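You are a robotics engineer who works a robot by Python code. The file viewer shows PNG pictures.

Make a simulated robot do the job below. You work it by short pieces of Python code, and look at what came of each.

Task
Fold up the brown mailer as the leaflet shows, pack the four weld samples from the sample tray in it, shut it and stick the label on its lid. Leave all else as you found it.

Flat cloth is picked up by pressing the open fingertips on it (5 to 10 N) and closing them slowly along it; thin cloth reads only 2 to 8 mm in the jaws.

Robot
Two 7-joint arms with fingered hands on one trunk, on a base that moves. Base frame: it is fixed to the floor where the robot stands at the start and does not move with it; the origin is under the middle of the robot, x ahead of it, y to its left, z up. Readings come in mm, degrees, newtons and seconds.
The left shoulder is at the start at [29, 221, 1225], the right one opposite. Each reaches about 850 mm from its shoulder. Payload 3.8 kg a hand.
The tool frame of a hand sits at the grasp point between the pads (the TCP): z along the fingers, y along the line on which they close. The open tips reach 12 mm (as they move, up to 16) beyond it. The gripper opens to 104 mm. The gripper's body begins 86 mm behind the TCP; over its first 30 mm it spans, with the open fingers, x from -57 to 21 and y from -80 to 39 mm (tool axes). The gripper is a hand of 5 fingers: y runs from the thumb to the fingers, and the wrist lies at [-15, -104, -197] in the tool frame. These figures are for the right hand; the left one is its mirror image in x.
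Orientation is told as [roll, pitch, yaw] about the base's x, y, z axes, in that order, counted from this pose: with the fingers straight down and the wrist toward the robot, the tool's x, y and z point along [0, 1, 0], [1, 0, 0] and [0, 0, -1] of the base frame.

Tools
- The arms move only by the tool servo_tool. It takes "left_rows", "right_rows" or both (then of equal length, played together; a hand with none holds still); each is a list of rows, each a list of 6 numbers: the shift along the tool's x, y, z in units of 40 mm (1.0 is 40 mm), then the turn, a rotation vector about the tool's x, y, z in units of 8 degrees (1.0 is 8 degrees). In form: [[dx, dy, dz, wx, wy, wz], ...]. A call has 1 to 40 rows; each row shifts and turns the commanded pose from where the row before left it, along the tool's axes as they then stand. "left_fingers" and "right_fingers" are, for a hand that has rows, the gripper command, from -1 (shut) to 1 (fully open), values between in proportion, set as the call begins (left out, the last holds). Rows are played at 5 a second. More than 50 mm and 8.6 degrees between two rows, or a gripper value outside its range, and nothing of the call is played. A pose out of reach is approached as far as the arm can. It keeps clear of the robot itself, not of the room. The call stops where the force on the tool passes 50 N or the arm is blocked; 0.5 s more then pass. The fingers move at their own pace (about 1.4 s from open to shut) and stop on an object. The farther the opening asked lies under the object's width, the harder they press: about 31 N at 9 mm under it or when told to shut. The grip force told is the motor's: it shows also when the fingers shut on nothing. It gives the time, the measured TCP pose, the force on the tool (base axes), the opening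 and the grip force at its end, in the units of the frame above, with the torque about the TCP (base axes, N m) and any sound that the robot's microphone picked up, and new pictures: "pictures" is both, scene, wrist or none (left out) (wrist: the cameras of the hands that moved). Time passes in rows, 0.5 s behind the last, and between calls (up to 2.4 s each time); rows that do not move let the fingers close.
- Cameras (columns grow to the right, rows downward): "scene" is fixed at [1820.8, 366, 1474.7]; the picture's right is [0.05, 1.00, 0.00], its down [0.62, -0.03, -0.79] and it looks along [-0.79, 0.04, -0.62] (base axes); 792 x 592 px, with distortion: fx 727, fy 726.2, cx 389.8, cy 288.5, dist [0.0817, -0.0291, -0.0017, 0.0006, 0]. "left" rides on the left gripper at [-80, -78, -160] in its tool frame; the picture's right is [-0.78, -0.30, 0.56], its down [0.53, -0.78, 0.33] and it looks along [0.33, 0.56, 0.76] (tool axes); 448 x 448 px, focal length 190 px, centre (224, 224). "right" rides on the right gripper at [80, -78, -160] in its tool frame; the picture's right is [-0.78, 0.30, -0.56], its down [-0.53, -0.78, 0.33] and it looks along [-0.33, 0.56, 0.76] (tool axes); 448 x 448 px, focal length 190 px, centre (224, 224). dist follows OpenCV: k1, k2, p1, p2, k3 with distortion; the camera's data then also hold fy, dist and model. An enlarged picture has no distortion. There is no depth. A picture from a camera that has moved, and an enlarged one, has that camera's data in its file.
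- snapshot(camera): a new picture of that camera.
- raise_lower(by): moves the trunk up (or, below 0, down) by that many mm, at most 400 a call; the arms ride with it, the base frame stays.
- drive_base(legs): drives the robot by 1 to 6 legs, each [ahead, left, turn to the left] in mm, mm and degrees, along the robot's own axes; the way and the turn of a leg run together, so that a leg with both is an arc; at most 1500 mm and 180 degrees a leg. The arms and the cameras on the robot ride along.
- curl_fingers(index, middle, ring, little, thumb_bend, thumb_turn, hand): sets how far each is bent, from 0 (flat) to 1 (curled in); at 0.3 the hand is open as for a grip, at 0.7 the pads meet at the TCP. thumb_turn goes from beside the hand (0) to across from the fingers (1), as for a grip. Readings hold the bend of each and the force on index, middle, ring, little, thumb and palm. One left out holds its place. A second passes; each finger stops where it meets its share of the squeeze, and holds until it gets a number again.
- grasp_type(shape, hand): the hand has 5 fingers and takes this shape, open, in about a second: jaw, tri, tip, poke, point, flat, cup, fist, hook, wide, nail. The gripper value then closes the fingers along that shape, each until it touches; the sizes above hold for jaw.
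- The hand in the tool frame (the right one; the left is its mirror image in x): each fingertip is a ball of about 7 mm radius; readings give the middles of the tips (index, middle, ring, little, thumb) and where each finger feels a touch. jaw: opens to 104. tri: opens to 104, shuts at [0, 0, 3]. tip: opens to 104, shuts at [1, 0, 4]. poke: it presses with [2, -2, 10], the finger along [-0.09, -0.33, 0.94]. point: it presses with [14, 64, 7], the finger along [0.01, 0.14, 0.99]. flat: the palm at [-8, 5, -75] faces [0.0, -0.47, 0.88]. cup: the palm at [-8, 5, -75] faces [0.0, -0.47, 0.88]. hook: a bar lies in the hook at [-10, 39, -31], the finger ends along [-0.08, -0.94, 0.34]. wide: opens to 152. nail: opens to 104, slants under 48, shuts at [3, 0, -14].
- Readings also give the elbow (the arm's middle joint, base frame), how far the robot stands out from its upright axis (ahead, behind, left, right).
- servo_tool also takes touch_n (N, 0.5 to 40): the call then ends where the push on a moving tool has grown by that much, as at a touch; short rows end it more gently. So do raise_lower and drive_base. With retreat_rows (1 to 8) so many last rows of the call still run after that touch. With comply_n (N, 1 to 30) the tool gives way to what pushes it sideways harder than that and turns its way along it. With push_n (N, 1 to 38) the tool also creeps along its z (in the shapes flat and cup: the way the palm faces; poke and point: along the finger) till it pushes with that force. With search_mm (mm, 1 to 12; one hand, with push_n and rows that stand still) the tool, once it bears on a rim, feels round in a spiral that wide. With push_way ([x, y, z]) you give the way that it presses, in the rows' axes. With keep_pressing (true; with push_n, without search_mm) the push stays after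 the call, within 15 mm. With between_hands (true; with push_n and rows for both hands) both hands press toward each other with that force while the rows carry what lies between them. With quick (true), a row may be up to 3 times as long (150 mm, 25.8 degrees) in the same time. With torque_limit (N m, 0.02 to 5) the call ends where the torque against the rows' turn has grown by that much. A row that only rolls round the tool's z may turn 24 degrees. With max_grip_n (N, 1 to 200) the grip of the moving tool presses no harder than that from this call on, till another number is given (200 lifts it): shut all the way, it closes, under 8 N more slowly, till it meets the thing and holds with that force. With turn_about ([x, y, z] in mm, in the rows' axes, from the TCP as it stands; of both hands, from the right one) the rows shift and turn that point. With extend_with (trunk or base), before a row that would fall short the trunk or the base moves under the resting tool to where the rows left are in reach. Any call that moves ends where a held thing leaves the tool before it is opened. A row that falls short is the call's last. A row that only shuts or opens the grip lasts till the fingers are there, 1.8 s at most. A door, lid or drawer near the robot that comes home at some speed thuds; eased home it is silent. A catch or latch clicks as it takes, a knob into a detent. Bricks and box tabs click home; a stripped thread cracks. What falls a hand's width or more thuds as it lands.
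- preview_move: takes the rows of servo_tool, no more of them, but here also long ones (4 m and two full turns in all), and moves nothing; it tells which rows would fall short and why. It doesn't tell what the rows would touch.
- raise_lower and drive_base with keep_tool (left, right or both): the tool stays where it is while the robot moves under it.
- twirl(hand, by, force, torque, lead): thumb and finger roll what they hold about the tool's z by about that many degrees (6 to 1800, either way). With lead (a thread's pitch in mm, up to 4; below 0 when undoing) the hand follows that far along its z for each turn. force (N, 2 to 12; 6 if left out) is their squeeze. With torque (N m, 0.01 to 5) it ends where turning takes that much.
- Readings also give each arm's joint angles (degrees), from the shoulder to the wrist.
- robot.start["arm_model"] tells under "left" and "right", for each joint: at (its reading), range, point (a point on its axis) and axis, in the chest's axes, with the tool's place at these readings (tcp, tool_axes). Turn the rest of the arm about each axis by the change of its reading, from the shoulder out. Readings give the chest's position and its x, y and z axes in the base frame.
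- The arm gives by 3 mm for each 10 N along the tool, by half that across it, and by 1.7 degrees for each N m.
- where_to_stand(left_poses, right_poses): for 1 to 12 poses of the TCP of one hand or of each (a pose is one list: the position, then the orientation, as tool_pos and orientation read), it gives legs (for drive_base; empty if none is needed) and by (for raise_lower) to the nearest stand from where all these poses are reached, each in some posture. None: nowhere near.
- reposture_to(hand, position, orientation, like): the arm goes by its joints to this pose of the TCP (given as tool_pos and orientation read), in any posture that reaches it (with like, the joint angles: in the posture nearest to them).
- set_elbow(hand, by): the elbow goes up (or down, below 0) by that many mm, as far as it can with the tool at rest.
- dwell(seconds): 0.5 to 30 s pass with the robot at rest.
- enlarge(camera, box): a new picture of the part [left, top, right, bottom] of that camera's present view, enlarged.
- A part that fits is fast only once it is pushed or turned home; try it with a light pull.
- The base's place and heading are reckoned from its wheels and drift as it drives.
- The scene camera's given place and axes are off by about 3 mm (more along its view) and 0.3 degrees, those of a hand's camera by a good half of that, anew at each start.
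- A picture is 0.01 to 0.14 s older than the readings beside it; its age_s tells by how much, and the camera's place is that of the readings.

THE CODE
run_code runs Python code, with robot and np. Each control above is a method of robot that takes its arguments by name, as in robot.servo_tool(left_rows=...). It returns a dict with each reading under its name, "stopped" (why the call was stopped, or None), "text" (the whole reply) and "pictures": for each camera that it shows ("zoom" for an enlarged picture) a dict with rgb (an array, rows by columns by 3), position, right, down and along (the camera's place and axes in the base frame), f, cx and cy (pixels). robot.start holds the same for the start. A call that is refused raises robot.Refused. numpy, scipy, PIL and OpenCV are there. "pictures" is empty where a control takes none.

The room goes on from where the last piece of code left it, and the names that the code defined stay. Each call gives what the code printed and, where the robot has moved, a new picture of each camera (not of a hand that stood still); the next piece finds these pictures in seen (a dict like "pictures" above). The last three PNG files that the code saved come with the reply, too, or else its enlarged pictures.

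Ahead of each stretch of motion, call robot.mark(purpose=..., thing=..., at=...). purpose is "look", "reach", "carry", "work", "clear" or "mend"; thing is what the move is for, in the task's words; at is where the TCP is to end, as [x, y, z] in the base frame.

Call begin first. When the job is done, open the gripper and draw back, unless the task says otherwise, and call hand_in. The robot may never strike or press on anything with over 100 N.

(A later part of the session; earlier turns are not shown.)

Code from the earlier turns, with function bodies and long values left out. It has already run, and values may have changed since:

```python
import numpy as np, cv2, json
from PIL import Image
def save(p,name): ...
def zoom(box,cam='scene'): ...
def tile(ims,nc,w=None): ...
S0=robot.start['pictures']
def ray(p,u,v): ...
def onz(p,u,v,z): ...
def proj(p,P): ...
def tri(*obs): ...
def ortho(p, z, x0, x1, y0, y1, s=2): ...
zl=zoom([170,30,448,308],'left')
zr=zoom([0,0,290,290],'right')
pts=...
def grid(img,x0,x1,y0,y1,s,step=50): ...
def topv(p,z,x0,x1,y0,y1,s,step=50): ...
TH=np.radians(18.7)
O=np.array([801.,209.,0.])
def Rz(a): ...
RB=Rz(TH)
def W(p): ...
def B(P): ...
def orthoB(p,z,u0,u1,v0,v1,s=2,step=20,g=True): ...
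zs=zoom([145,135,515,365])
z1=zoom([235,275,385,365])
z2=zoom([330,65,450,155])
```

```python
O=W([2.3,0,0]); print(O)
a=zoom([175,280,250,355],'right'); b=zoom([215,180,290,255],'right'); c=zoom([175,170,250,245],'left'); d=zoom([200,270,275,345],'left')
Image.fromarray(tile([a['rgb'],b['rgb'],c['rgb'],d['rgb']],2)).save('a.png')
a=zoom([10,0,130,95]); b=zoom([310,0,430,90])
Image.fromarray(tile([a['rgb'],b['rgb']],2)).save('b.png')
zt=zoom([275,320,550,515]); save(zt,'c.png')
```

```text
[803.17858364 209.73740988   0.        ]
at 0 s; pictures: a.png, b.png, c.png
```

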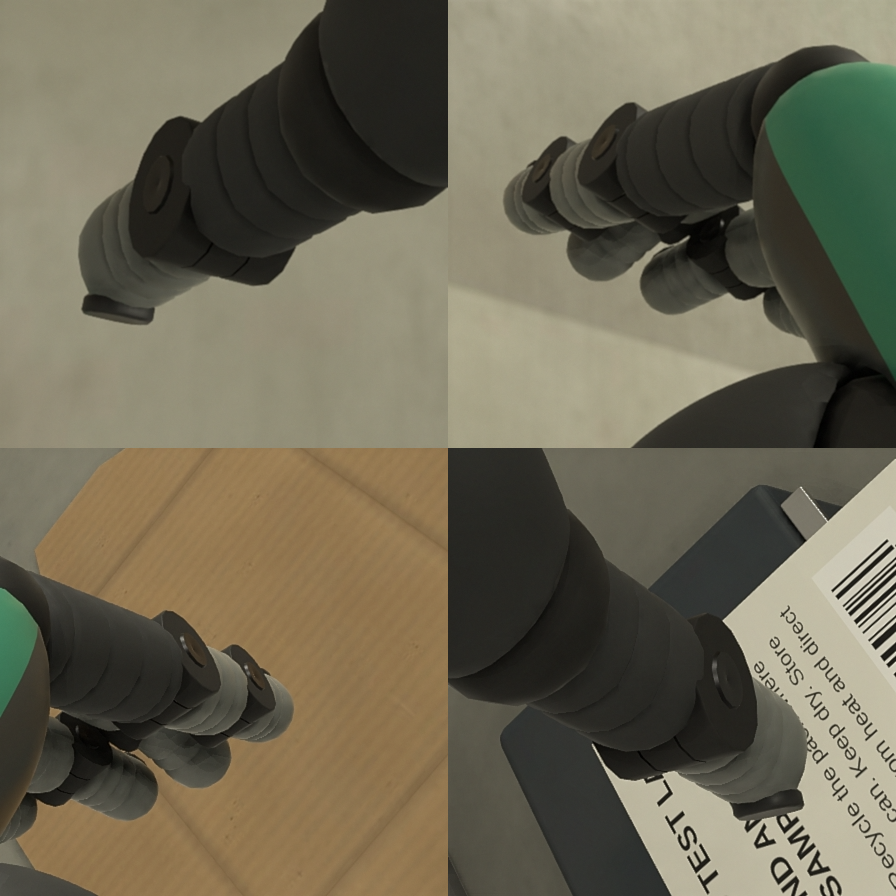

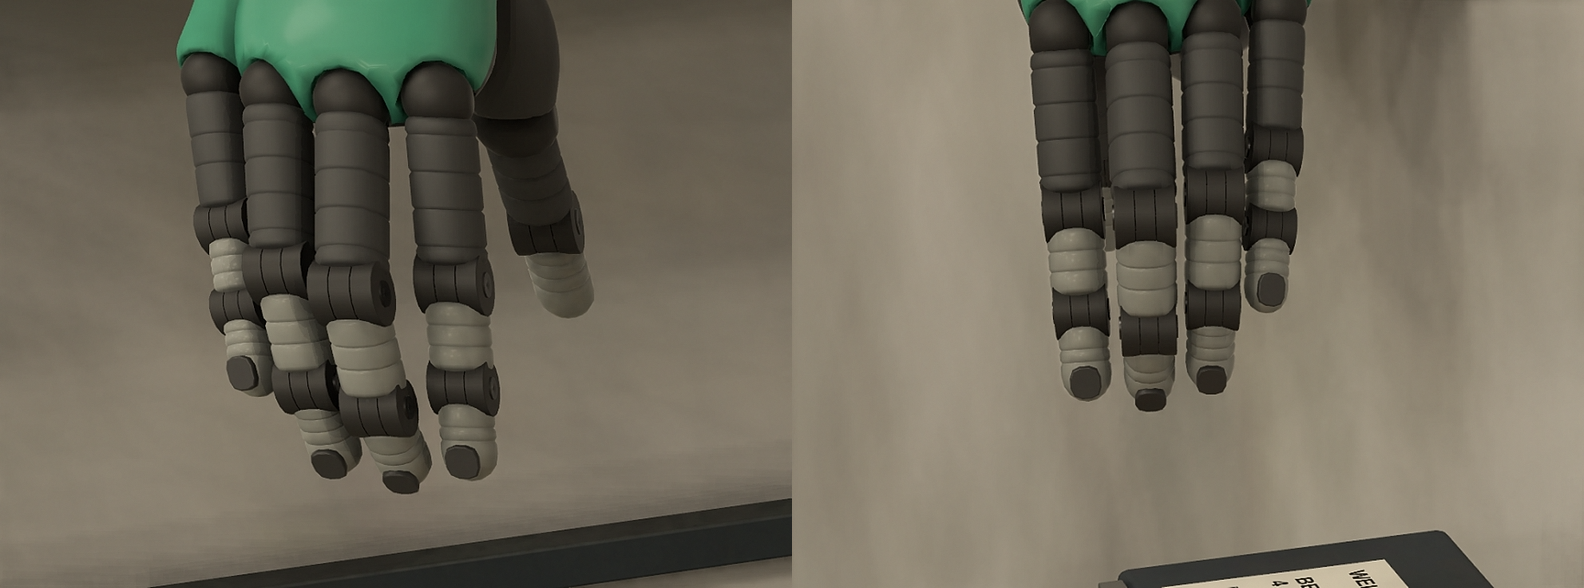

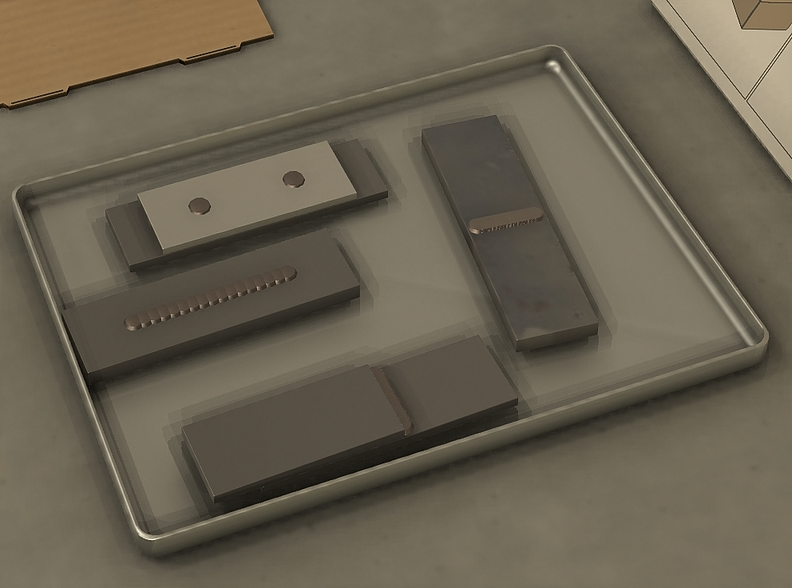

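```python
from scipy.spatial.transform import Rotation as Rot
R0=np.array([[0,1,0],[1,0,0],[0,0,-1.]]).T
def Rof(rpy): return Rot.from_euler('xyz',rpy,degrees=True).as_matrix()@R0
def rpyof(R): return Rot.from_matrix(R@R0.T).as_euler('xyz',degrees=True)
st=robot.start
Pr=np.array(st['right_tool_pos']);Rr=Rof(st['right_orientation'])
wa=zoom([175,280,250,355],'right'); wb=zoom([215,180,290,255],'right'); sa=zoom([10,0,130,95])
for n,o in {'PIP':[(wb,155,143),(sa,487,292)],'DIP':[(wb,95,176),(sa,493,388)],'IP':[(wa,158,183),(sa,577,232)],'thumbtip':[(wa,118,262),(sa,563,290)],'idxtip':[(wb,80,207),(sa,470,455)],'MCP':[(wb,365,110),(sa,438,97)]}.items():
    X,e=tri(*o); print(n,np.round((X-Pr)@Rr,1),np.round(e,1))
for t in st['right_fingertips']:
    P=Pr+Rr@np.array(t); print(t,proj(wa,P).round(),proj(wb,P).round(),proj(sa,P).round())
# floor
for n,(u,v) in {'curtain1':(318,93),'curtain2':(355,240),'post1':(200,75),'post2':(233,98),'post3':(291,99),'patch':(175,217),'patch2':(260,240)}.items():
    P=onz(S0['right'],u,v,0); print(n,P.round(),B(P).round())
for n,(u,v) in {'corner':(106,142),'edge':(184,588),'backcorner':(425,93)}.items():
    P=onz(S0['scene'],u,v,796); print(n,P.round(),B(P).round())
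print(B(onz(S0['right'],147,388,796)),B([0,4,0]))
save(zoom([0,290,200,448],'right'),'a.png'); save(zoom([330,300,448,448],'left'),'b.png'); save(zoom([100,0,320,160]),'c.png')
```

```text
PIP [ 17.   49.  -29.8] [4.2 4.2]
DIP [14.6 55.6 -6.7] [4. 4.]
IP [  8.6 -52.6  -9.2] [4.1 4.1]
thumbtip [ -0.9 -61.   10.6] [2.8 2.8]
idxtip [ 7.  61.1  9.4] [3.1 3.1]
MCP [ 12.1  32.7 -74.9] [3.9 3.9]
[5.8, 57.9, 2.7] [[ 323. -390.]] [[ 84. 207.]] [[450. 421.]]
[-10.6, 58.1, 4.0] [[ 381. -344.]] [[142. 253.]] [[387. 427.]]
[-28.2, 59.1, -0.4] [[ 459. -309.]] [[220. 288.]] [[313. 414.]]
[-42.7, 56.9, -18.8] [[ 572. -291.]] [[333. 306.]] [[238. 342.]]
[-0.3, -57.7, 2.0] [[131. 236.]] [[-108.  834.]] [[544. 261.]]
curtain1 [ 6261. -1627.     0.] [ 4581. -3489.     0.]
curtain2 [ 2548. -2690.     0.] [  723. -3306.     0.]
post1 [2851.  377.    0.] [1993. -498.    0.]
post2 [3011.  -41.    0.] [2011. -945.    0.]
post3 [4532. -882.    0.] [ 3182. -2230.     0.]
patch [1185. -156.    0.] [ 244. -469.    0.]
patch2 [1458. -917.    0.] [  259. -1277.     0.]
corner [ 459. -138.  796.] [-437. -219.  796.]
edge [1424.  182.  796.] [ 579. -225.  796.]
backcorner [241. 519. 796.] [-434.  473.  796.]
[-458.77315367 -224.47196474  796.        ] [-826.74109554   62.63289852    0.        ]
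at 0 s; pictures: a.png, b.png, c.png
```

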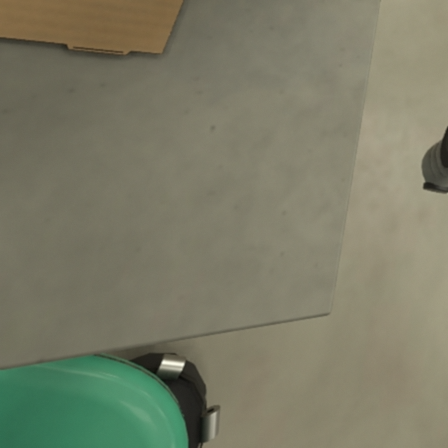

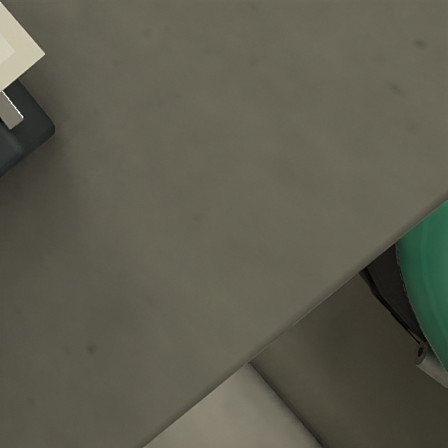

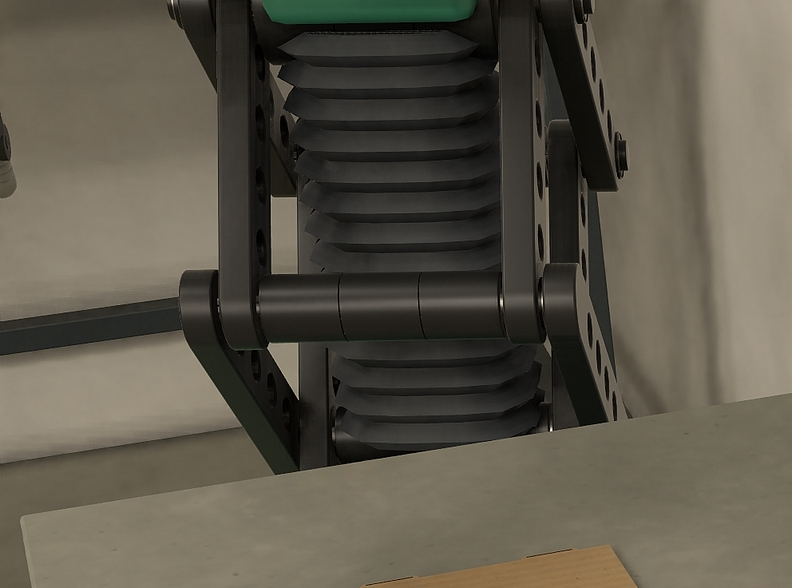

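```python
zk=zoom([100,0,320,160])
o,d=ray(zk,380,306); t=(4-o[1])/d[1]; print('knee',o+t*d)
for (u,v) in [(200,300),(562,295)]:
    o,d=ray(zk,u,v); print([np.round(o+d*(x-o[0])/d[0]) for x in (150,200,250)])
zb=zoom([0,290,200,448],'right')
for z in (100,200,300,400): print(z,[onz(zb,u,v,z).round() for u,v in [(60,357),(170,355),(205,385),(220,425),(185,420)]])
for (u,v) in [(0,168),(150,143)]: print('wall foot',B(onz(S0['scene'],u,v,0)).round())
AM=robot.start['arm_model']
def fk(h,q,full=False):
    m=AM[h]; T=np.eye(4); pts=[];axs=[]
    for i in range(7):
        a=np.array(m['axis'][i]);a=a/np.linalg.norm(a);p=np.array(m['point'][i])
        pts.append(T[:3,:3]@p+T[:3,3]); axs.append(T[:3,:3]@a)
        R=Rot.from_rotvec(a*np.radians(q[i]-m['at'][i])).as_matrix()
        Ti=np.eye(4);Ti[:3,:3]=R;Ti[:3,3]=p-R@p;T=T@Ti
    P=T[:3,:3]@np.array(m['tcp'])+T[:3,3]; R=T[:3,:3]@np.array(m['tool_axes']).T
    return (P,R,np.array(pts),np.array(axs)) if full else (P,R)
def ik(h,P,R,q0,it=60):
    lo,hi=np.array(AM[h]['range']).T; lo=lo+2;hi=hi-2; q=np.array(q0,float)
    for k in range(it):
        p,r,pts,axs=fk(h,q,True)
        e=np.r_[P-p,200*Rot.from_matrix(R@r.T).as_rotvec()]
        if np.linalg.norm(e)<0.3: break
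        J=np.vstack([np.cross(axs,p-pts).T,200*axs.T])
        w=1/(1+ (2*(q-(lo+hi)/2)/(hi-lo))**8*20)
        Jw=J*w
        n=np.linalg.norm(e); 
        if n>60: e=e*60/n
        dq=w*(J.T@np.linalg.solve(Jw@J.T+100*np.eye(6),e))
        q=np.clip(q+np.degrees(dq),lo,hi)
    p,r=fk(h,q); return q,np.linalg.norm(P-p),np.degrees(np.linalg.norm(Rot.from_matrix(R@r.T).as_rotvec()))
Rface=RB@Rz(np.pi/2)@R0
pp=[list(W([0,0,810]))+list(rpyof(Rface))]
print(robot.where_to_stand(left_poses=[list(W([-100,0,810]))+list(rpyof(Rface))],right_poses=[list(W([100,0,810]))+list(rpyof(Rface))])['text'])
```

```text
knee [116.95077608   4.         773.36541845]
[array([ 150., -103.,  793.]), array([200., -89., 814.]), array([250., -75., 834.])]
[array([150., 129., 792.]), array([200., 136., 813.]), array([250., 143., 833.])]
100 [array([184., -34., 100.]), array([ 210., -178.,  100.]), array([ 183., -254.,  100.]), array([ 141., -308.,  100.]), array([ 140., -251.,  100.])]
200 [array([215., -31., 200.]), array([ 238., -162.,  200.]), array([ 214., -231.,  200.]), array([ 175., -280.,  200.]), array([ 175., -228.,  200.])]
300 [array([245., -28., 300.]), array([ 266., -146.,  300.]), array([ 244., -208.,  300.]), array([ 209., -252.,  300.]), array([ 209., -205.,  300.])]
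400 [array([275., -25., 400.]), array([ 294., -130.,  400.]), array([ 275., -185.,  400.]), array([ 244., -224.,  400.]), array([ 243., -182.,  400.])]
wall foot [-2044.  -679.     0.]
wall foot [-2067.   -93.     0.]
legs: [[750.0, -300.0, 0.0], [0.0, 0.0, 90.0]]
by: 0.0
at 0 s; pictures: scene, 030_zoom.png, 031_zoom.png
```

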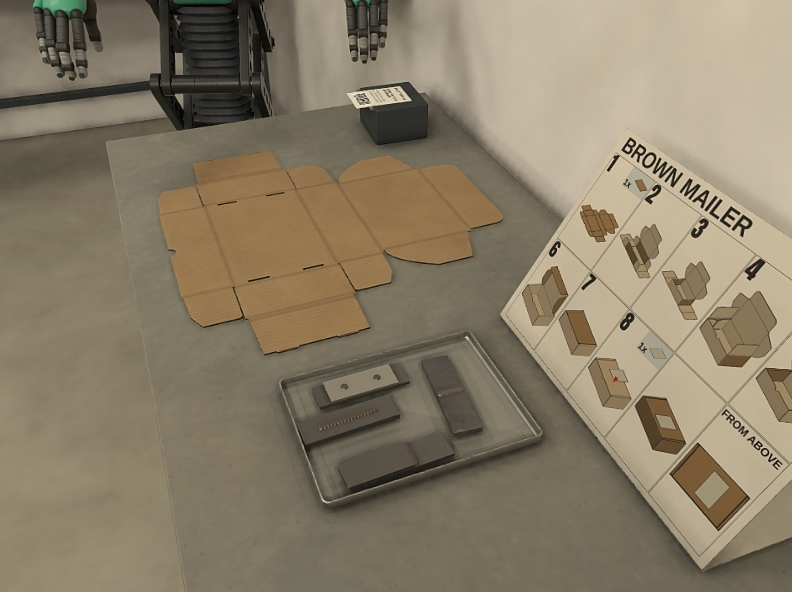

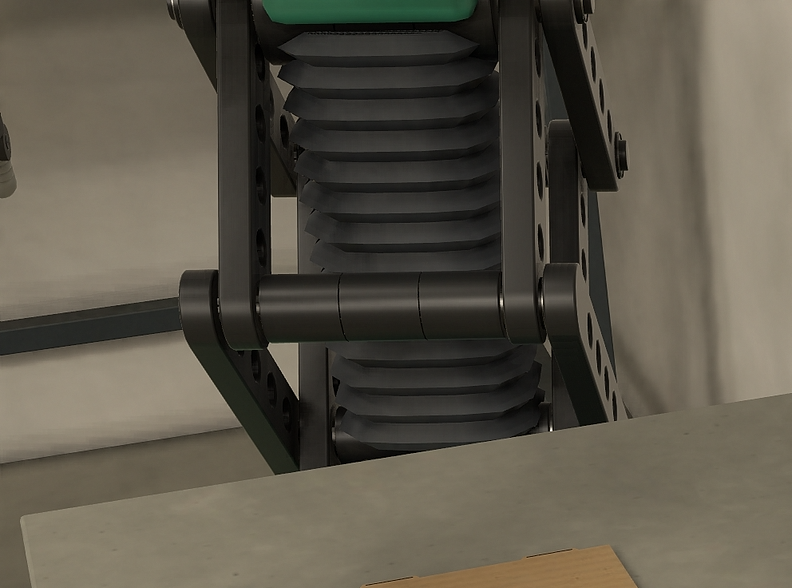

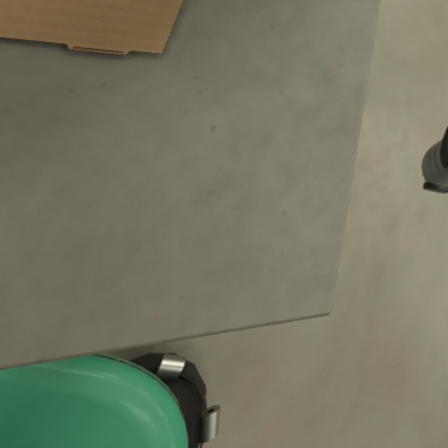

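```python
LAST=dict(robot.start)
LOG=[]
def upd(r):
    global LAST
    for k,v in r.items():
        if k not in('pictures','text'): LAST[k]=v
    LOG.append({k:v for k,v in r.items() if k!='pictures'})
    return r
def pose(h): return np.array(LAST[h+'_tool_pos'],float),Rof(LAST[h+'_orientation'])
robot.mark(purpose='reach',thing='brown mailer',at=list(W([-215,-210,1020])))
r=upd(robot.drive_base(legs=[[-85,-1176,108.8]]))
print(r['text'])
x,y,hd=r['robot x, y, heading']; print(B([x,y,0]),hd-18.7)
```

```text
t: 6.9
left_tool_pos: [294.5, -320.6, 997.5]
left_orientation: [0.0, 0.0, 107.2]
left_ft_force: [-0.4, 0.0, 0.5]
left_wrist_torque: [0.0, -0.02, 0.03]
left_finger_gap: 103.6
left_gripper_force: 0.0
left_shape: jaw
left_bend: [0.3, 0.3, 0.3, 0.3, 0.3, 0.97]
left_finger forces: [0.1, 0.1, 0.0, 0.1, 0.0, 0.0]
left_fingertips: [[-5.6, 57.6, 2.8], [11.1, 58.9, 4.3], [28.2, 60.1, 0.1], [42.2, 57.3, -18.9], [-0.6, -58.9, 2.0]]
left_joint angles: [13.7, 36.4, 12.9, 118.4, 38.2, -93.1, 7.1]
left_elbow: [368.7, -683.6, 1002.9]
right_tool_pos: [683.9, -70.8, 1020.1]
right_orientation: [-0.1, 0.2, 107.2]
right_ft_force: [0.1, 0.2, 0.8]
right_wrist_torque: [-0.01, 0.01, 0.03]
right_finger_gap: 103.7
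right_gripper_force: 0.1
right_shape: jaw
right_bend: [0.3, 0.3, 0.3, 0.3, 0.3, 0.97]
right_finger forces: [0.0, 0.0, 0.0, 0.0, 0.0, 0.0]
right_fingertips: [[5.8, 57.9, 2.7], [-10.6, 58.1, 4.0], [-28.2, 59.1, -0.4], [-42.7, 56.9, -18.8], [-0.3, -57.7, 2.0]]
right_joint angles: [71.8, 30.0, -62.6, 92.4, 41.2, -83.5, 52.6]
right_elbow: [1022.3, -288.8, 1139.7]
trunk travel left (down, up): [-299.0, 157.0]
robot x, y, heading: [782.7, -662.6, 107.3]
stands out: [666.0, 343.0, 470.0, 421.0]
chest position: [781.5, -669.6, 1227.5]
chest axes: [[-0.2951, 0.9531, -0.0668], [-0.9552, -0.2958, -0.001], [-0.0207, 0.0635, 0.9978]]
cut short: leg 1
[-299.08023068 -819.72126036    0.        ] 88.6
at 7 s; pictures: scene, right, left
```

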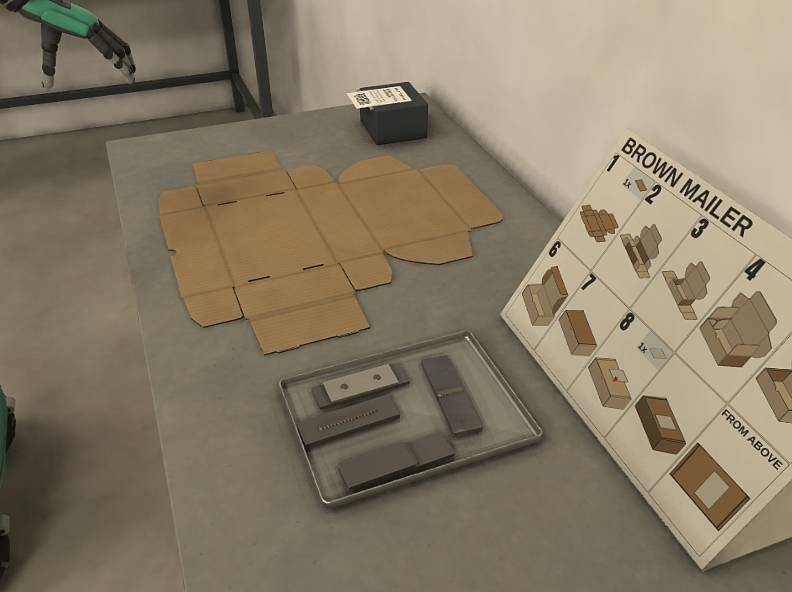

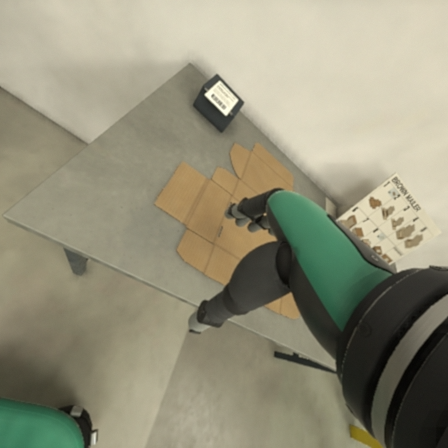

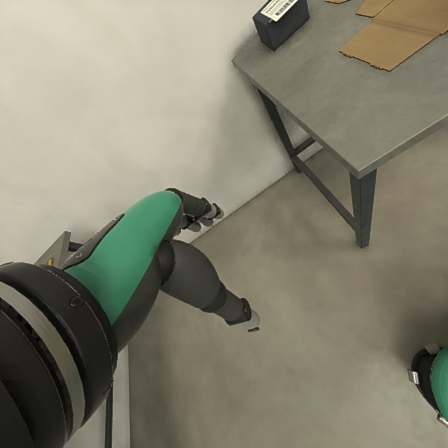

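```python
L=seen['left'];Rt=seen['right']
print('leg foot',B(onz(L,363,247,0)).round(),B(onz(Rt,80,274,0)).round(),'right rail',B(onz(Rt,275,355,150)).round(), 'corner',B(onz(L,360,171,796)).round(),B(onz(Rt,4,216,796)).round())
x,y,hd=LAST['robot x, y, heading']
for z in (100,200,300):
    print(z,[np.round((onz(seen['scene'],u,v,z)-[x,y,0])@Rz(np.radians(hd))) for u,v in [(17,420),(10,550),(7,480)]])
def Rx(a): return Rot.from_euler('x',a,degrees=True).as_matrix()
def Ry(a): return Rot.from_euler('y',a,degrees=True).as_matrix()
def Rzd(a): return Rot.from_euler('z',a,degrees=True).as_matrix()
def ori(yaw=0,pitch=0,roll=0):
    # in table/box axes (u,v,z); yaw 0 = wrist toward the robot
    return Rzd(90+yaw)@Ry(pitch)@Rx(roll)@R0
CH=np.array(robot.start['chest axes']).T
def reach(h,Pb,Rb,stand,dz=0,q0=None,tries=6):
    Rr=Rzd(90); c=np.array([stand[0],stand[1]-9.4,1227.8+dz]); Rc=Rr@CH
    P=Rc.T@(np.array(Pb,float)-c); R=Rc.T@Rb
    best=None; rng=np.random.default_rng(0)
    for t in range(tries):
        q=np.array(q0 if q0 is not None else AM[h]['at'],float)+(0 if t==0 else rng.normal(0,35,7))
        q,ep,er=ik(h,P,R,q)
        if best is None or ep+3*er<best[1]+3*best[2]: best=(q,ep,er)
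        if ep<1 and er<0.5: break
    el=Rc@fk(h,best[0],True)[2][3]+c
    return best[0].round(),round(best[1],1),round(best[2],1),el.round()
D=-110
tests=[('right',[125,285+D,800],ori(0,15)),('right',[125,285+D,800],ori(20,15)),('right',[125,0+D,1010],ori(0,-30)),('left',[-30,0+D,805],ori(-30,0)),('right',[60,-100+D,810],ori(0,-20)),
('right',[260,D,805],ori(90,-15)),('right',[90,D,860],ori(90,0)),('left',[-260,D,805],ori(-90,-15)),('right',[170,110+D,830],ori(0,0))]
for stand in [(20,-470),(20,-520)]:
  for dz in (0,-100):
    print(stand,dz)
    for h,P,R in tests: print('  ',h,P,reach(h,P,R,stand,dz))
```

```text
leg foot [-406. -193.    0.] [-383. -185.    0.] right rail [ 844. -212.  150.] corner [-444. -234.  796.] [-443. -232.  796.]
100 [array([234., 168., 100.]), array([ 235., -207.,  100.]), array([220., -16., 100.])]
200 [array([265.,  62., 200.]), array([ 267., -287.,  200.]), array([ 253., -109.,  200.])]
300 [array([297., -45., 300.]), array([ 299., -366.,  300.]), array([ 286., -202.,  300.])]
(20, -470) 0
   right [125, 175, 800] (array([ 66.,   7., -64.,  34.,  46., -59.,  28.]), np.float64(0.1), np.float64(0.0), array([ 248., -175., 1099.]))
   right [125, 175, 800] (array([ 67.,   6., -63.,  29.,  57., -55.,   1.]), np.float64(0.1), np.float64(0.0), array([ 243., -172., 1105.]))
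   right [125, -110, 1010] (array([  71.,   59., -100.,  142.,   -9.,  -98.,   94.]), np.float64(100.3), np.float64(14.5), array([ 475., -279., 1151.]))
   left [-30, -110, 805] (array([ -8.,  13., -26., 123.,   6., -69.,   0.]), np.float64(0.0), np.float64(0.0), array([-254., -474.,  939.]))
   right [60, -210, 810] (array([  28.,   39., -100.,  129.,  -39.,  -95.,   96.]), np.float64(0.1), np.float64(0.0), array([ 400., -343.,  998.]))
   right [260, -110, 805] (array([ 29.,  70., -55.,  95., 127., -56., -98.]), np.float64(0.0), np.float64(0.0), array([ 506., -372., 1120.]))
   right [90, -110, 860] (array([ 49.,  53., -68., 115.,  83., -56., -40.]), np.float64(0.2), np.float64(0.0), array([ 456., -292., 1092.]))
   left [-260, -110, 805] (array([  1.,  36.,   5.,  91.,  88., -93., -92.]), np.float64(0.1), np.float64(0.0), array([-375., -422.,  990.]))
   right [170, 0, 830] (array([ 44.,  50., -68., 113.,  22., -67.,  67.]), np.float64(0.0), np.float64(0.0), array([ 448., -297., 1074.]))
(20, -470) -100
   right [125, 175, 800] (array([ 71.,  15., -63.,  52.,  48., -73.,  33.]), np.float64(0.1), np.float64(0.0), array([ 289., -169., 1024.]))
   right [125, 175, 800] (array([ 71.,  15., -62.,  49.,  56., -69.,   9.]), np.float64(0.0), np.float64(0.0), array([ 290., -167., 1028.]))
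   right [125, -110, 1010] (array([  63.,   57.,  -64.,  142.,   15., -107.,   80.]), np.float64(129.6), np.float64(21.4), array([ 470., -276., 1042.]))
   left [-30, -110, 805] (array([  4.,  19., -30., 135.,  13., -87.,  11.]), np.float64(0.1), np.float64(0.0), array([-284., -413.,  845.]))
   right [60, -210, 810] (array([  42.,   36., -102.,  142.,  -28., -111.,   90.]), np.float64(20.7), np.float64(3.4), array([ 390., -290.,  922.]))
   right [260, -110, 805] (array([ 31.,  80., -48., 107., 130., -60., -87.]), np.float64(0.1), np.float64(0.0), array([ 524., -388., 1068.]))
   right [90, -110, 860] (array([ 54.,  54., -59., 122.,  89., -67., -32.]), np.float64(0.0), np.float64(0.0), array([ 463., -282., 1015.]))
   left [-260, -110, 805] (array([  1.,  43.,   9., 103.,  97., -96., -78.]), np.float64(0.0), np.float64(0.0), array([-404., -420.,  914.]))
   right [170, 0, 830] (array([ 53.,  54., -63., 122.,  34., -78.,  64.]), np.float64(0.0), np.float64(0.0), array([ 460., -284., 1008.]))
(20, -520) 0
   right [125, 175, 800] (array([ 72.,  -3., -67.,  13.,  54., -48.,  19.]), np.float64(19.8), np.float64(4.5), array([ 200., -217., 1126.]))
   right [125, 175, 800] (array([ 70.,  -2., -56.,  14.,  53., -48.,  -7.]), np.float64(23.0), np.float64(5.1), array([ 209., -216., 1124.]))
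   right [125, -110, 1010] (array([ 45.,  54., -70., 142.,  -9., -89.,  79.]), np.float64(36.3), np.float64(5.0), array([ 463., -355., 1088.]))
   left [-30, -110, 805] (array([  1.,  12., -25., 115.,  10., -70.,  -1.]), np.float64(0.0), np.float64(0.0), array([-248., -477.,  936.]))
   right [60, -210, 810] (array([ 32.,  39., -95., 127., -32., -90.,  94.]), np.float64(0.3), np.float64(0.0), array([ 401., -375., 1007.]))
   right [260, -110, 805] (array([ 34.,  61., -53.,  84., 122., -63., -96.]), np.float64(0.0), np.float64(0.0), array([ 484., -391., 1093.]))
   right [90, -110, 860] (array([ 52.,  47., -67., 103.,  87., -60., -46.]), np.float64(0.0), np.float64(0.0), array([ 434., -319., 1086.]))
   left [-260, -110, 805] (array([ 13.,  35.,  -2.,  79.,  87., -93., -93.]), np.float64(0.1), np.float64(0.0), array([-369., -420.,  995.]))
   right [170, 0, 830] (array([ 47.,  44., -66., 102.,  25., -64.,  61.]), np.float64(0.0), np.float64(0.0), array([ 426., -324., 1069.]))
(20, -520) -100
   right [125, 175, 800] (array([ 83.,  -3., -80.,  11.,  71., -58.,  17.]), np.float64(4.8), np.float64(1.4), array([ 194., -205., 1074.]))
   right [125, 175, 800] (array([ 83.,  -2., -80.,  11.,  81., -57.,  -8.]), np.float64(7.4), np.float64(2.2), array([ 202., -203., 1074.]))
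   right [125, -110, 1010] (array([  58.,   51.,  -58.,  142.,   13., -100.,   72.]), np.float64(62.2), np.float64(9.7), array([ 453., -316., 1020.]))
   left [-30, -110, 805] (array([ 12.,  17., -28., 125.,  17., -86.,   8.]), np.float64(0.0), np.float64(0.0), array([-273., -424.,  849.]))
   right [60, -210, 810] (array([  46.,   39.,  -96.,  142.,  -19., -104.,   90.]), np.float64(0.0), np.float64(0.0), array([ 400., -328.,  939.]))
   right [260, -110, 805] (array([ 37.,  69., -47.,  97., 123., -67., -84.]), np.float64(0.0), np.float64(0.0), array([ 506., -405., 1031.]))
   right [90, -110, 860] (array([ 58.,  48., -59., 110.,  91., -70., -38.]), np.float64(0.0), np.float64(0.0), array([ 441., -308., 1011.]))
   left [-260, -110, 805] (array([ 15.,  42.,   0.,  92.,  95., -97., -79.]), np.float64(0.3), np.float64(0.0), array([-398., -421.,  919.]))
   right [170, 0, 830] (array([ 56.,  48., -62., 111.,  35., -76.,  58.]), np.float64(0.0), np.float64(0.0), array([ 440., -312., 1003.]))
at 7 s; pictures: none, as the robot has not moved
```

```python
def leg_to(xy,hd):
    x,y,h0=LAST['robot x, y, heading']
    d=np.array([xy[0]-x,xy[1]-y,0])@Rzd(h0); th=np.radians(hd-h0)
    if abs(th)>1e-4:
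        V=np.array([[np.sin(th),-(1-np.cos(th))],[1-np.cos(th),np.sin(th)]])/th
        d=np.linalg.solve(V,d[:2])
    return [float(d[0]),float(d[1]),float(hd-h0)]
lg=leg_to(W([20,-490,0]),108.7); print(lg)
robot.mark(purpose='reach',thing='brown mailer',at=list(W([105,100,1020])))
r=upd(robot.drive_base(legs=[lg])); print(r['text'])
x,y,hd=r['robot x, y, heading']; print(B([x,y,0]),hd-18.7)
```

```text
[333.6031556043487, -315.0360498195539, 1.4000000000000057]
t: 10.3
left_tool_pos: [482.7, 82.9, 998.8]
left_orientation: [0.1, 0.0, 108.8]
left_ft_force: [-0.2, 0.7, 0.1]
left_wrist_torque: [0.0, 0.02, -0.01]
left_finger_gap: 103.6
left_gripper_force: 0.1
left_shape: jaw
left_bend: [0.3, 0.3, 0.3, 0.3, 0.3, 0.97]
left_finger forces: [0.1, 0.1, 0.0, 0.0, 0.0, 0.0]
left_fingertips: [[-5.6, 57.6, 2.8], [11.1, 58.9, 4.3], [28.2, 60.1, 0.1], [42.2, 57.3, -18.9], [-0.6, -58.9, 2.0]]
left_joint angles: [13.8, 36.4, 12.9, 118.4, 38.2, -93.1, 7.1]
left_elbow: [570.3, -278.1, 1003.2]
right_tool_pos: [866.1, 343.3, 1021.6]
right_orientation: [-0.1, 0.1, 108.8]
right_ft_force: [-0.8, 0.0, 1.1]
right_wrist_torque: [0.01, 0.02, 0.05]
right_finger_gap: 103.7
right_gripper_force: 0.0
right_shape: jaw
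right_bend: [0.3, 0.3, 0.3, 0.3, 0.3, 0.97]
right_finger forces: [0.0, 0.0, 0.1, 0.1, 0.0, 0.1]
right_fingertips: [[5.8, 57.9, 2.7], [-10.6, 58.1, 4.0], [-28.2, 59.1, -0.4], [-42.7, 56.9, -18.8], [-0.3, -57.7, 2.0]]
right_joint angles: [71.8, 30.0, -62.6, 92.4, 41.2, -83.5, 52.6]
right_elbow: [1213.3, 135.5, 1138.6]
trunk travel left (down, up): [-299.0, 157.0]
robot x, y, heading: [977.6, -241.2, 108.6]
stands out: [665.0, 352.0, 470.0, 421.0]
chest position: [979.9, -253.6, 1228.4]
chest axes: [[-0.322, 0.9444, -0.0658], [-0.9465, -0.3228, -0.0008], [-0.0221, 0.0621, 0.9978]]
[  20.63736669 -483.05432118    0.        ] 89.89999999999999
at 10 s; pictures: scene, right, left
```

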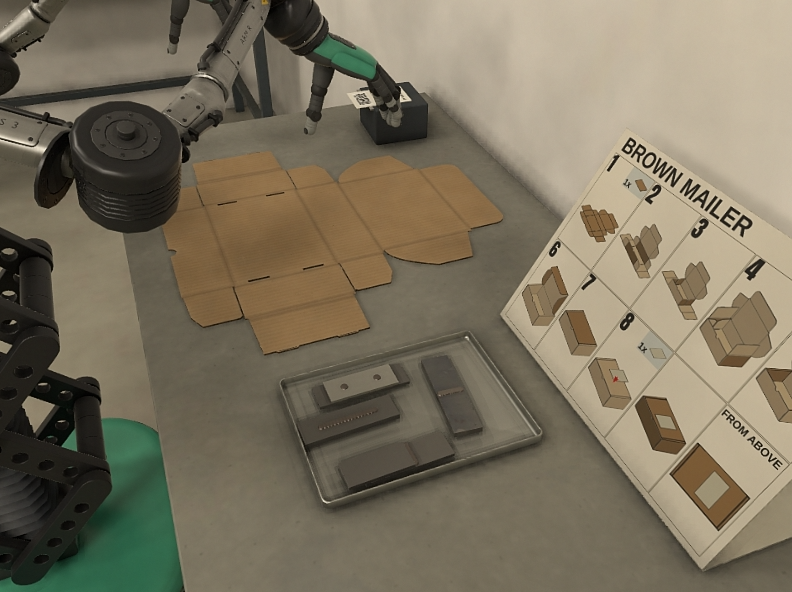

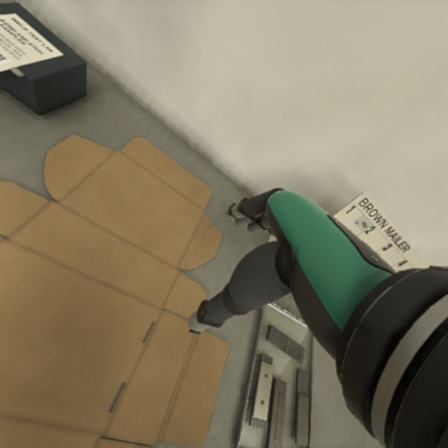

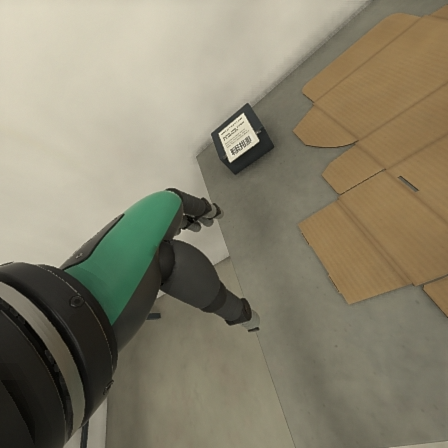

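```python
ZT=796.0
half=[(0,-149),(10,-160),(122,-160),(122,-158),(175,-154),(198.5,-141),(198.5,-88),(195,-85),(122,-85),(124.5,-82.5),(203,-82.5),(203,-79),(284,-76),(284,76),(203,79),(203,82.5),(124.5,82.5),(122,85),(195,85),(198.5,88),(198.5,141),(175,154),(122,158),(114,162),(130,166),(150,182),(168,205),(182,229),(182,288),(114,312),(114,319),(109,319),(109,372),(103,386),(90,391),(0,391)]
OUT=np.array(half+[(-u,v) for u,v in half[::-1]],float)
SLOTS=[(su*118,sv*43.5) for su in(-1,1) for sv in(-1,1)]
def overlay(img,u0,v1,s,off=(0,0),ang=0):
    Rr=Rzd(ang)[:2,:2]
    f=lambda p: np.round(np.stack([(p[:,0]-u0)*s,(v1-p[:,1])*s],1)*16).astype(np.int32)
    cv2.polylines(img,[f(OUT@Rr.T+off)],True,(255,0,0),1,cv2.LINE_AA,4)
    for a,b in SLOTS: cv2.polylines(img,[f(np.array([[a,b-16.5],[a,b+16.5]])@Rr.T+off)],False,(255,0,0),1,cv2.LINE_AA,4)
    return img
def Z(cam):
    return zoom([0,0,448,448],cam)
Image.fromarray(overlay(orthoB(seen['right'],799,-200,320,-120,420,2),-200,420,2)).save('a.png')
Image.fromarray(overlay(orthoB(seen['left'],799,-360,160,-180,420,2),-360,420,2)).save('b.png')
save(zoom([270,0,440,150]),'c.png')
```

```text
at 10 s; pictures: a.png, b.png, c.png
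```

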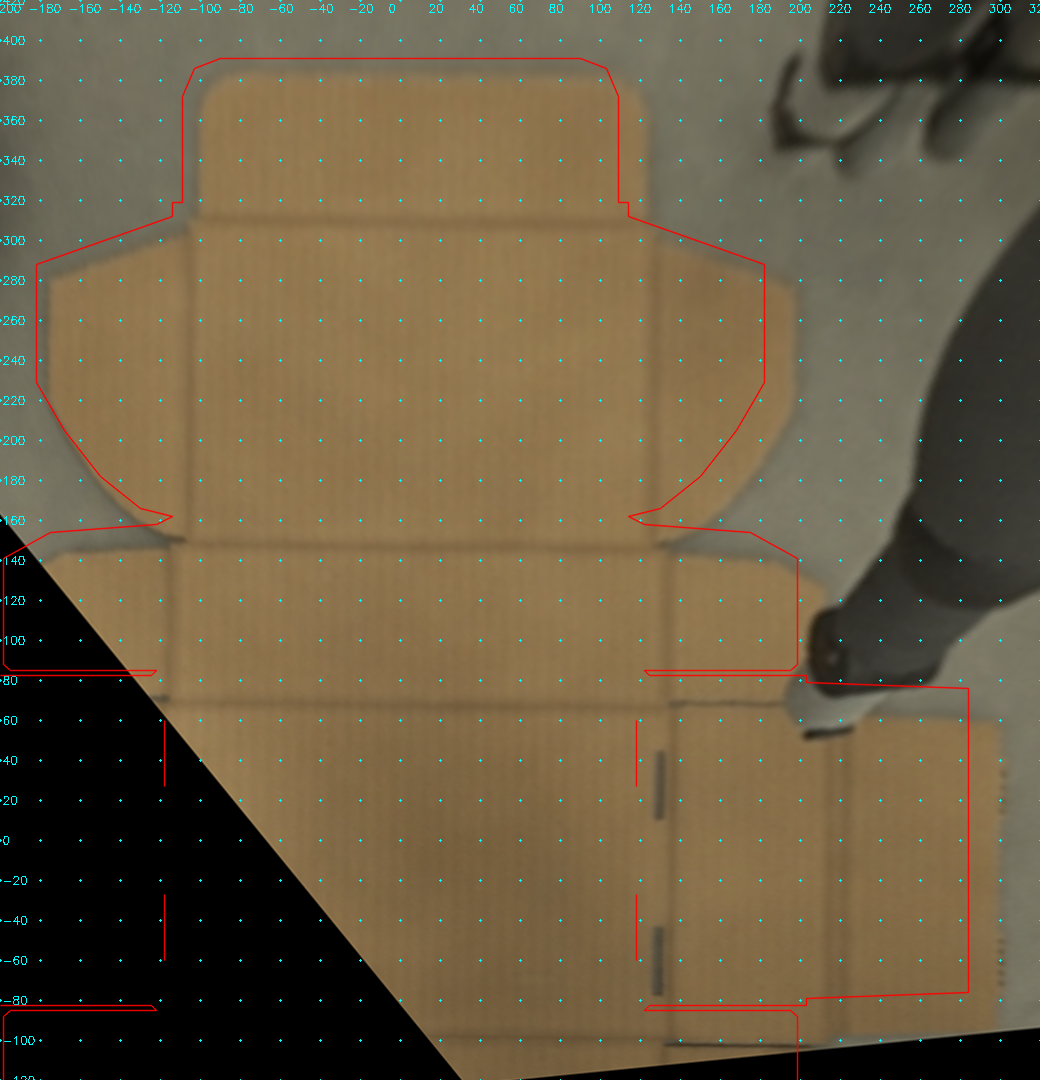

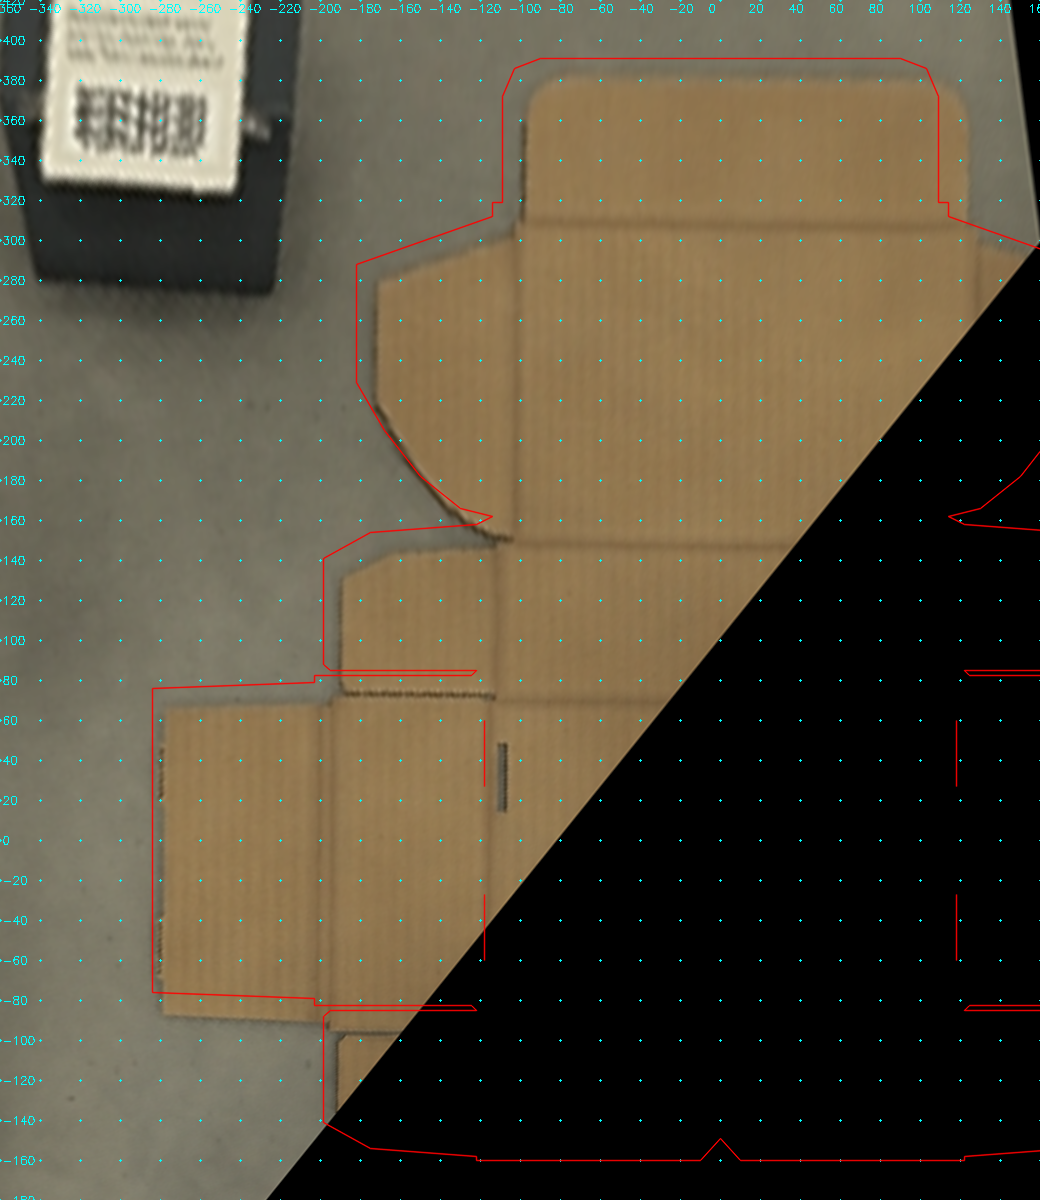

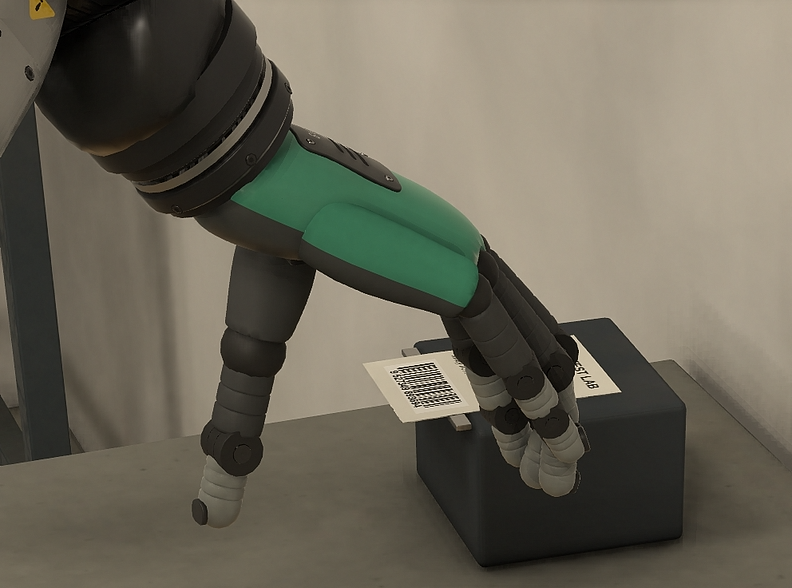

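```python
FS=[O.copy(),RB.copy()]            # work frame as the scene camera has it
FR=[W([10,-14,0]),Rzd(18.1)]       # work frame in the robot's reckoning
def toW(p): return FR[0]+np.asarray(p,float)@FR[1].T
def toB(P): return (np.asarray(P,float)-FR[0])@FR[1]
def camB(p,scene=None):
    if scene is None: scene=abs(p['position'][0]-1820.8)<1 or p['position'][2]>1450
    F=FS if scene else FR
    q=dict(p); q['position']=(np.array(p['position'])-F[0])@F[1]
    for k in('right','down','along'): q[k]=np.array(p[k])@F[1]
    return q
def meas(h):
    P,R=pose(h); return toB(P),FR[1].T@R
def tips(h):
    P,R=meas(h); return P+np.array(LAST[h+'_fingertips'])@R.T
CMD={h:meas(h) for h in('left','right')}
def sync(h): CMD[h]=meas(h)
def ypr(R):
    return Rot.from_matrix(Rzd(-90)@R@R0.T).as_euler('ZYX',degrees=True)
def rows_of(start,poses):
    P,R=start; out=[]
    for p,r in poses:
        out.append([float(x) for x in np.r_[R.T@(np.array(p)-P)/40,np.degrees(Rot.from_matrix(R.T@r).as_rotvec())/8]]); P,R=np.array(p,float),r
    return out
from scipy.spatial.transform import Slerp
from scipy.interpolate import PchipInterpolator
def path(start,wps,step=35,astep=7,n=None,smooth=True):
    pts=[start]+[(np.array(p,float),r) for p,r in wps]
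    d=[max(np.linalg.norm(b[0]-a[0])/step,np.degrees(Rot.from_matrix(a[1].T@b[1]).magnitude())/astep,1e-3) for a,b in zip(pts,pts[1:])]
    s=np.r_[0,np.cumsum(d)]
    N=n or max(1,int(np.ceil(s[-1]*(1.1 if smooth and len(pts)>2 else 1))))
    t=np.linspace(0,s[-1],N+1)[1:]
    PP=np.array([p for p,r in pts])
    P=PchipInterpolator(s,PP)(t) if smooth and len(pts)>2 else np.stack([np.interp(t,s,PP[:,i]) for i in range(3)],1)
    Rs=Slerp(s,Rot.from_matrix([r for p,r in pts]))(np.clip(t,0,s[-1])).as_matrix()
    return list(zip(P,Rs))
def status(hs=('left','right')):
    for h in hs:
        P,R=meas(h)
        print(h,'tcp',P.round(1),'ypr',ypr(R).round(1),'cmd-err',(P-CMD[h][0]).round(1),'F',(np.array(LAST[h+'_ft_force'])@FR[1]).round(1),'gap',LAST[h+'_finger_gap'],'ff',LAST[h+'_finger forces'],'elbow',toB(LAST[h+'_elbow']).round(),'q',np.round(LAST[h+'_joint angles']))
        T=tips(h); print('    idx',T[0].round(1),'mid',T[1].round(1),'ring',T[2].round(1),'thumb',T[4].round(1))
STD=None
def extra(r):
    skip=('t:','left_tool_pos','left_orientation','left_ft_force','left_wrist_torque','left_finger_gap','left_gripper_force','left_shape','left_bend','left_finger forces','left_fingertips','left_joint angles','left_elbow','trunk travel','robot x','stands out','chest ')
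    skip=skip+tuple(s.replace('left','right') for s in skip if s.startswith('left'))
    ls=[l for l in r['text'].split('\n') if not l.startswith(skip)]
    if ls or r.get('stopped'): print('  >>',r.get('stopped'),'|',' | '.join(ls))
def mk(left,right,hold=0):
    kw={}; n=max(len(left or []),len(right or []))+hold
    for h,ps in(('left',left),('right',right)):
        if ps is not None:
            ps=list(ps) or [CMD[h]]; ps=ps+[ps[-1]]*(n-len(ps)); kw[h+'_rows']=rows_of(CMD[h],ps)
    return kw
def prev(left=None,right=None):
    r=robot.preview_move(**mk(left,right)); print(r['text']); return r
def run(left=None,right=None,lf=None,rf=None,hold=0,show=True,**opt):
    kw=mk(left,right,hold)
    if lf is not None: kw['left_fingers']=float(lf)
    if rf is not None: kw['right_fingers']=float(rf)
    r=upd(robot.servo_tool(**kw,**opt))
    for h,ps in(('left',left),('right',right)):
        if ps is not None:
            if r['stopped'] or 'push_n' in opt or 'comply_n' in opt: sync(h)
            elif len(ps): CMD[h]=(np.array(ps[-1][0],float),ps[-1][1])
    extra(r)
    if show: status([h for h,ps in(('left',left),('right',right)) if ps is not None])
    return r
def gap(mm): return 2*mm/104-1
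def mark(purpose,thing,p): robot.mark(purpose=purpose,thing=thing,at=[float(x) for x in toW(p)])
def both(wl,wr,**k):
    n=max(len(path(CMD['left'],wl,**k)),len(path(CMD['right'],wr,**k)))
    return dict(left=path(CMD['left'],wl,n=n,**k),right=path(CMD['right'],wr,n=n,**k))
status()
mv=both([([-120,15,900],ori(-25,0)),([-45,15,835],ori(-35,0))],[([90,-80,930],ori(20,-10)),([62,-150,835],ori(30,-20))])
print(len(mv['left'])); prev(**mv);
```

```text
left tcp [-354.2   -7.1  998.8] ypr [0.7 0.  0.1] cmd-err [0. 0. 0.] F [0.  0.7 0.1] gap 103.6 ff [0.1, 0.1, 0.0, 0.0, 0.0, 0.0] elbow [-383. -377. 1003.] q [ 14.  36.  13. 118.  38. -93.   7.]
    idx [-349.3   50.6  996. ] mid [-366.    51.7  994.5] ring [-383.1   52.6  998.7] thumb [-352.9  -66.   996.8]
right tcp [  91.2  121.3 1021.6] ypr [ 0.7  0.1 -0.1] cmd-err [0. 0. 0.] F [-0.8  0.2  1.1] gap 103.7 ff [0.0, 0.0, 0.1, 0.1, 0.0, 0.1] elbow [ 357. -184. 1139.] q [ 72.  30. -63.  92.  41. -84.  53.]
    idx [  84.7  179.1 1018.8] mid [ 101.1  179.5 1017.5] ring [ 118.6  180.7 1021.9] thumb [  92.2   63.6 1019.7]
12
every row is in reach
left fingertips at the last pose, as now bent (base frame): [[793.0, 254.0, 832.0], [777.0, 260.0, 831.0], [761.0, 266.0, 835.0], [746.0, 268.0, 854.0], [753.0, 144.0, 833.0]]
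right fingertips at the last pose, as now bent (base frame): [[878.0, 109.0, 851.0], [888.0, 123.0, 850.0], [900.0, 135.0, 854.0], [917.0, 140.0, 871.0], [964.0, 40.0, 812.0]]
at 10 s; pictures: scene
```

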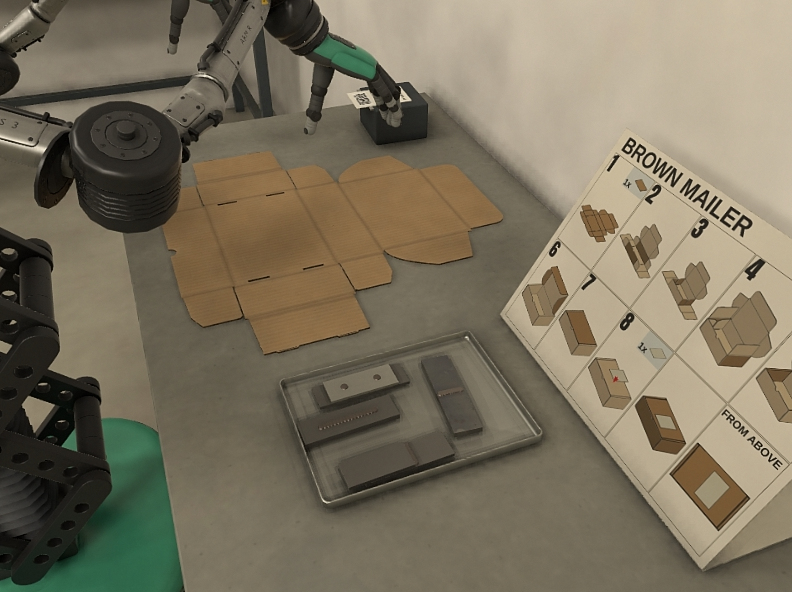

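```python
mark('reach','brown mailer',[62,-150,835])
r=upd(robot.grasp_type(shape='nail',hand='right')); extra(r); print(r['right_fingertips'],r['right_bend'])
r=run(**mv,lf=-0.8,rf=gap(40))
print(r['right_fingertips'],r['right_bend'],r['left_fingertips'])
def zat(P,half=60,cam='scene'):
    p=camB(robot.snapshot(camera=cam)['pictures'][cam],cam=='scene'); u,v=proj(p,P)[0]
    H,Wd=p['rgb'].shape[:2]; a=half*(1.34 if cam=='scene' else 1)
    u=np.clip(u,a,Wd-a); v=np.clip(v,half,H-half)
    return camB(zoom([int(u-a),int(v-half),int(u+a),int(v+half)],cam),cam=='scene')
zz=zat([62,-160,830],50); save(zz,'a.png')
```

```text
[[0.0, 58.0, 1.9], [-9.3, -2.3, -43.0], [-25.2, -6.3, -49.6], [-36.4, -7.7, -56.3], [-0.3, -57.7, 2.0]] [0.31, 0.9, 0.92, 0.92, 0.3, 0.97]
  >> None | left joints allow a turn about the tool's z of: [170.0, -80.0] | right joints allow a turn about the tool's z of: [110.0, -70.0]
left tcp [-43.3  14.7 835.5] ypr [-35.1   0.   -0.2] cmd-err [ 1.7 -0.3  0.5] F [ 0.1 -0.  -0.3] gap 10.0 ff [0.1, 0.0, 0.0, 0.1, 0.0, 0.0] elbow [-283. -341.  962.] q [ 20.  18. -30. 102.  26. -70.  -2.]
    idx [-31.3  20.5 831.4] mid [-45.6  31.  831.9] ring [-57.7  41.5 835.8] thumb [-51.    4.3 831.7]
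right tcp [  62.3 -150.4  833.9] ypr [ 29.8 -20.1   0.3] cmd-err [ 0.3 -0.4 -1.1] F [-0.9 -0.  -0.2] gap 41.1 ff [0.0, 0.1, 0.0, 0.0, 0.0, 0.0] elbow [ 469. -359. 1066.] q [ 28.  59. -82. 135. -24. -51.  76.]
    idx [  51.  -133.2  856.3] mid [  79.9 -163.3  877. ] ring [  97.2 -159.9  883. ] thumb [  76.1 -178.7  838.5]
[[1.3, 27.0, -14.0], [-8.6, -3.9, -47.4], [-25.2, -7.2, -55.0], [-36.6, -8.1, -61.5], [2.2, -27.9, -15.1]] [0.64, 0.93, 0.95, 0.96, 0.43, 1.0] [[-6.5, 11.7, 4.1], [11.2, 12.0, 3.6], [27.2, 13.6, -0.4], [42.9, 15.2, -11.7], [0.3, -12.9, 3.8]]
at 14 s; pictures: scene, right, left, a.png
```

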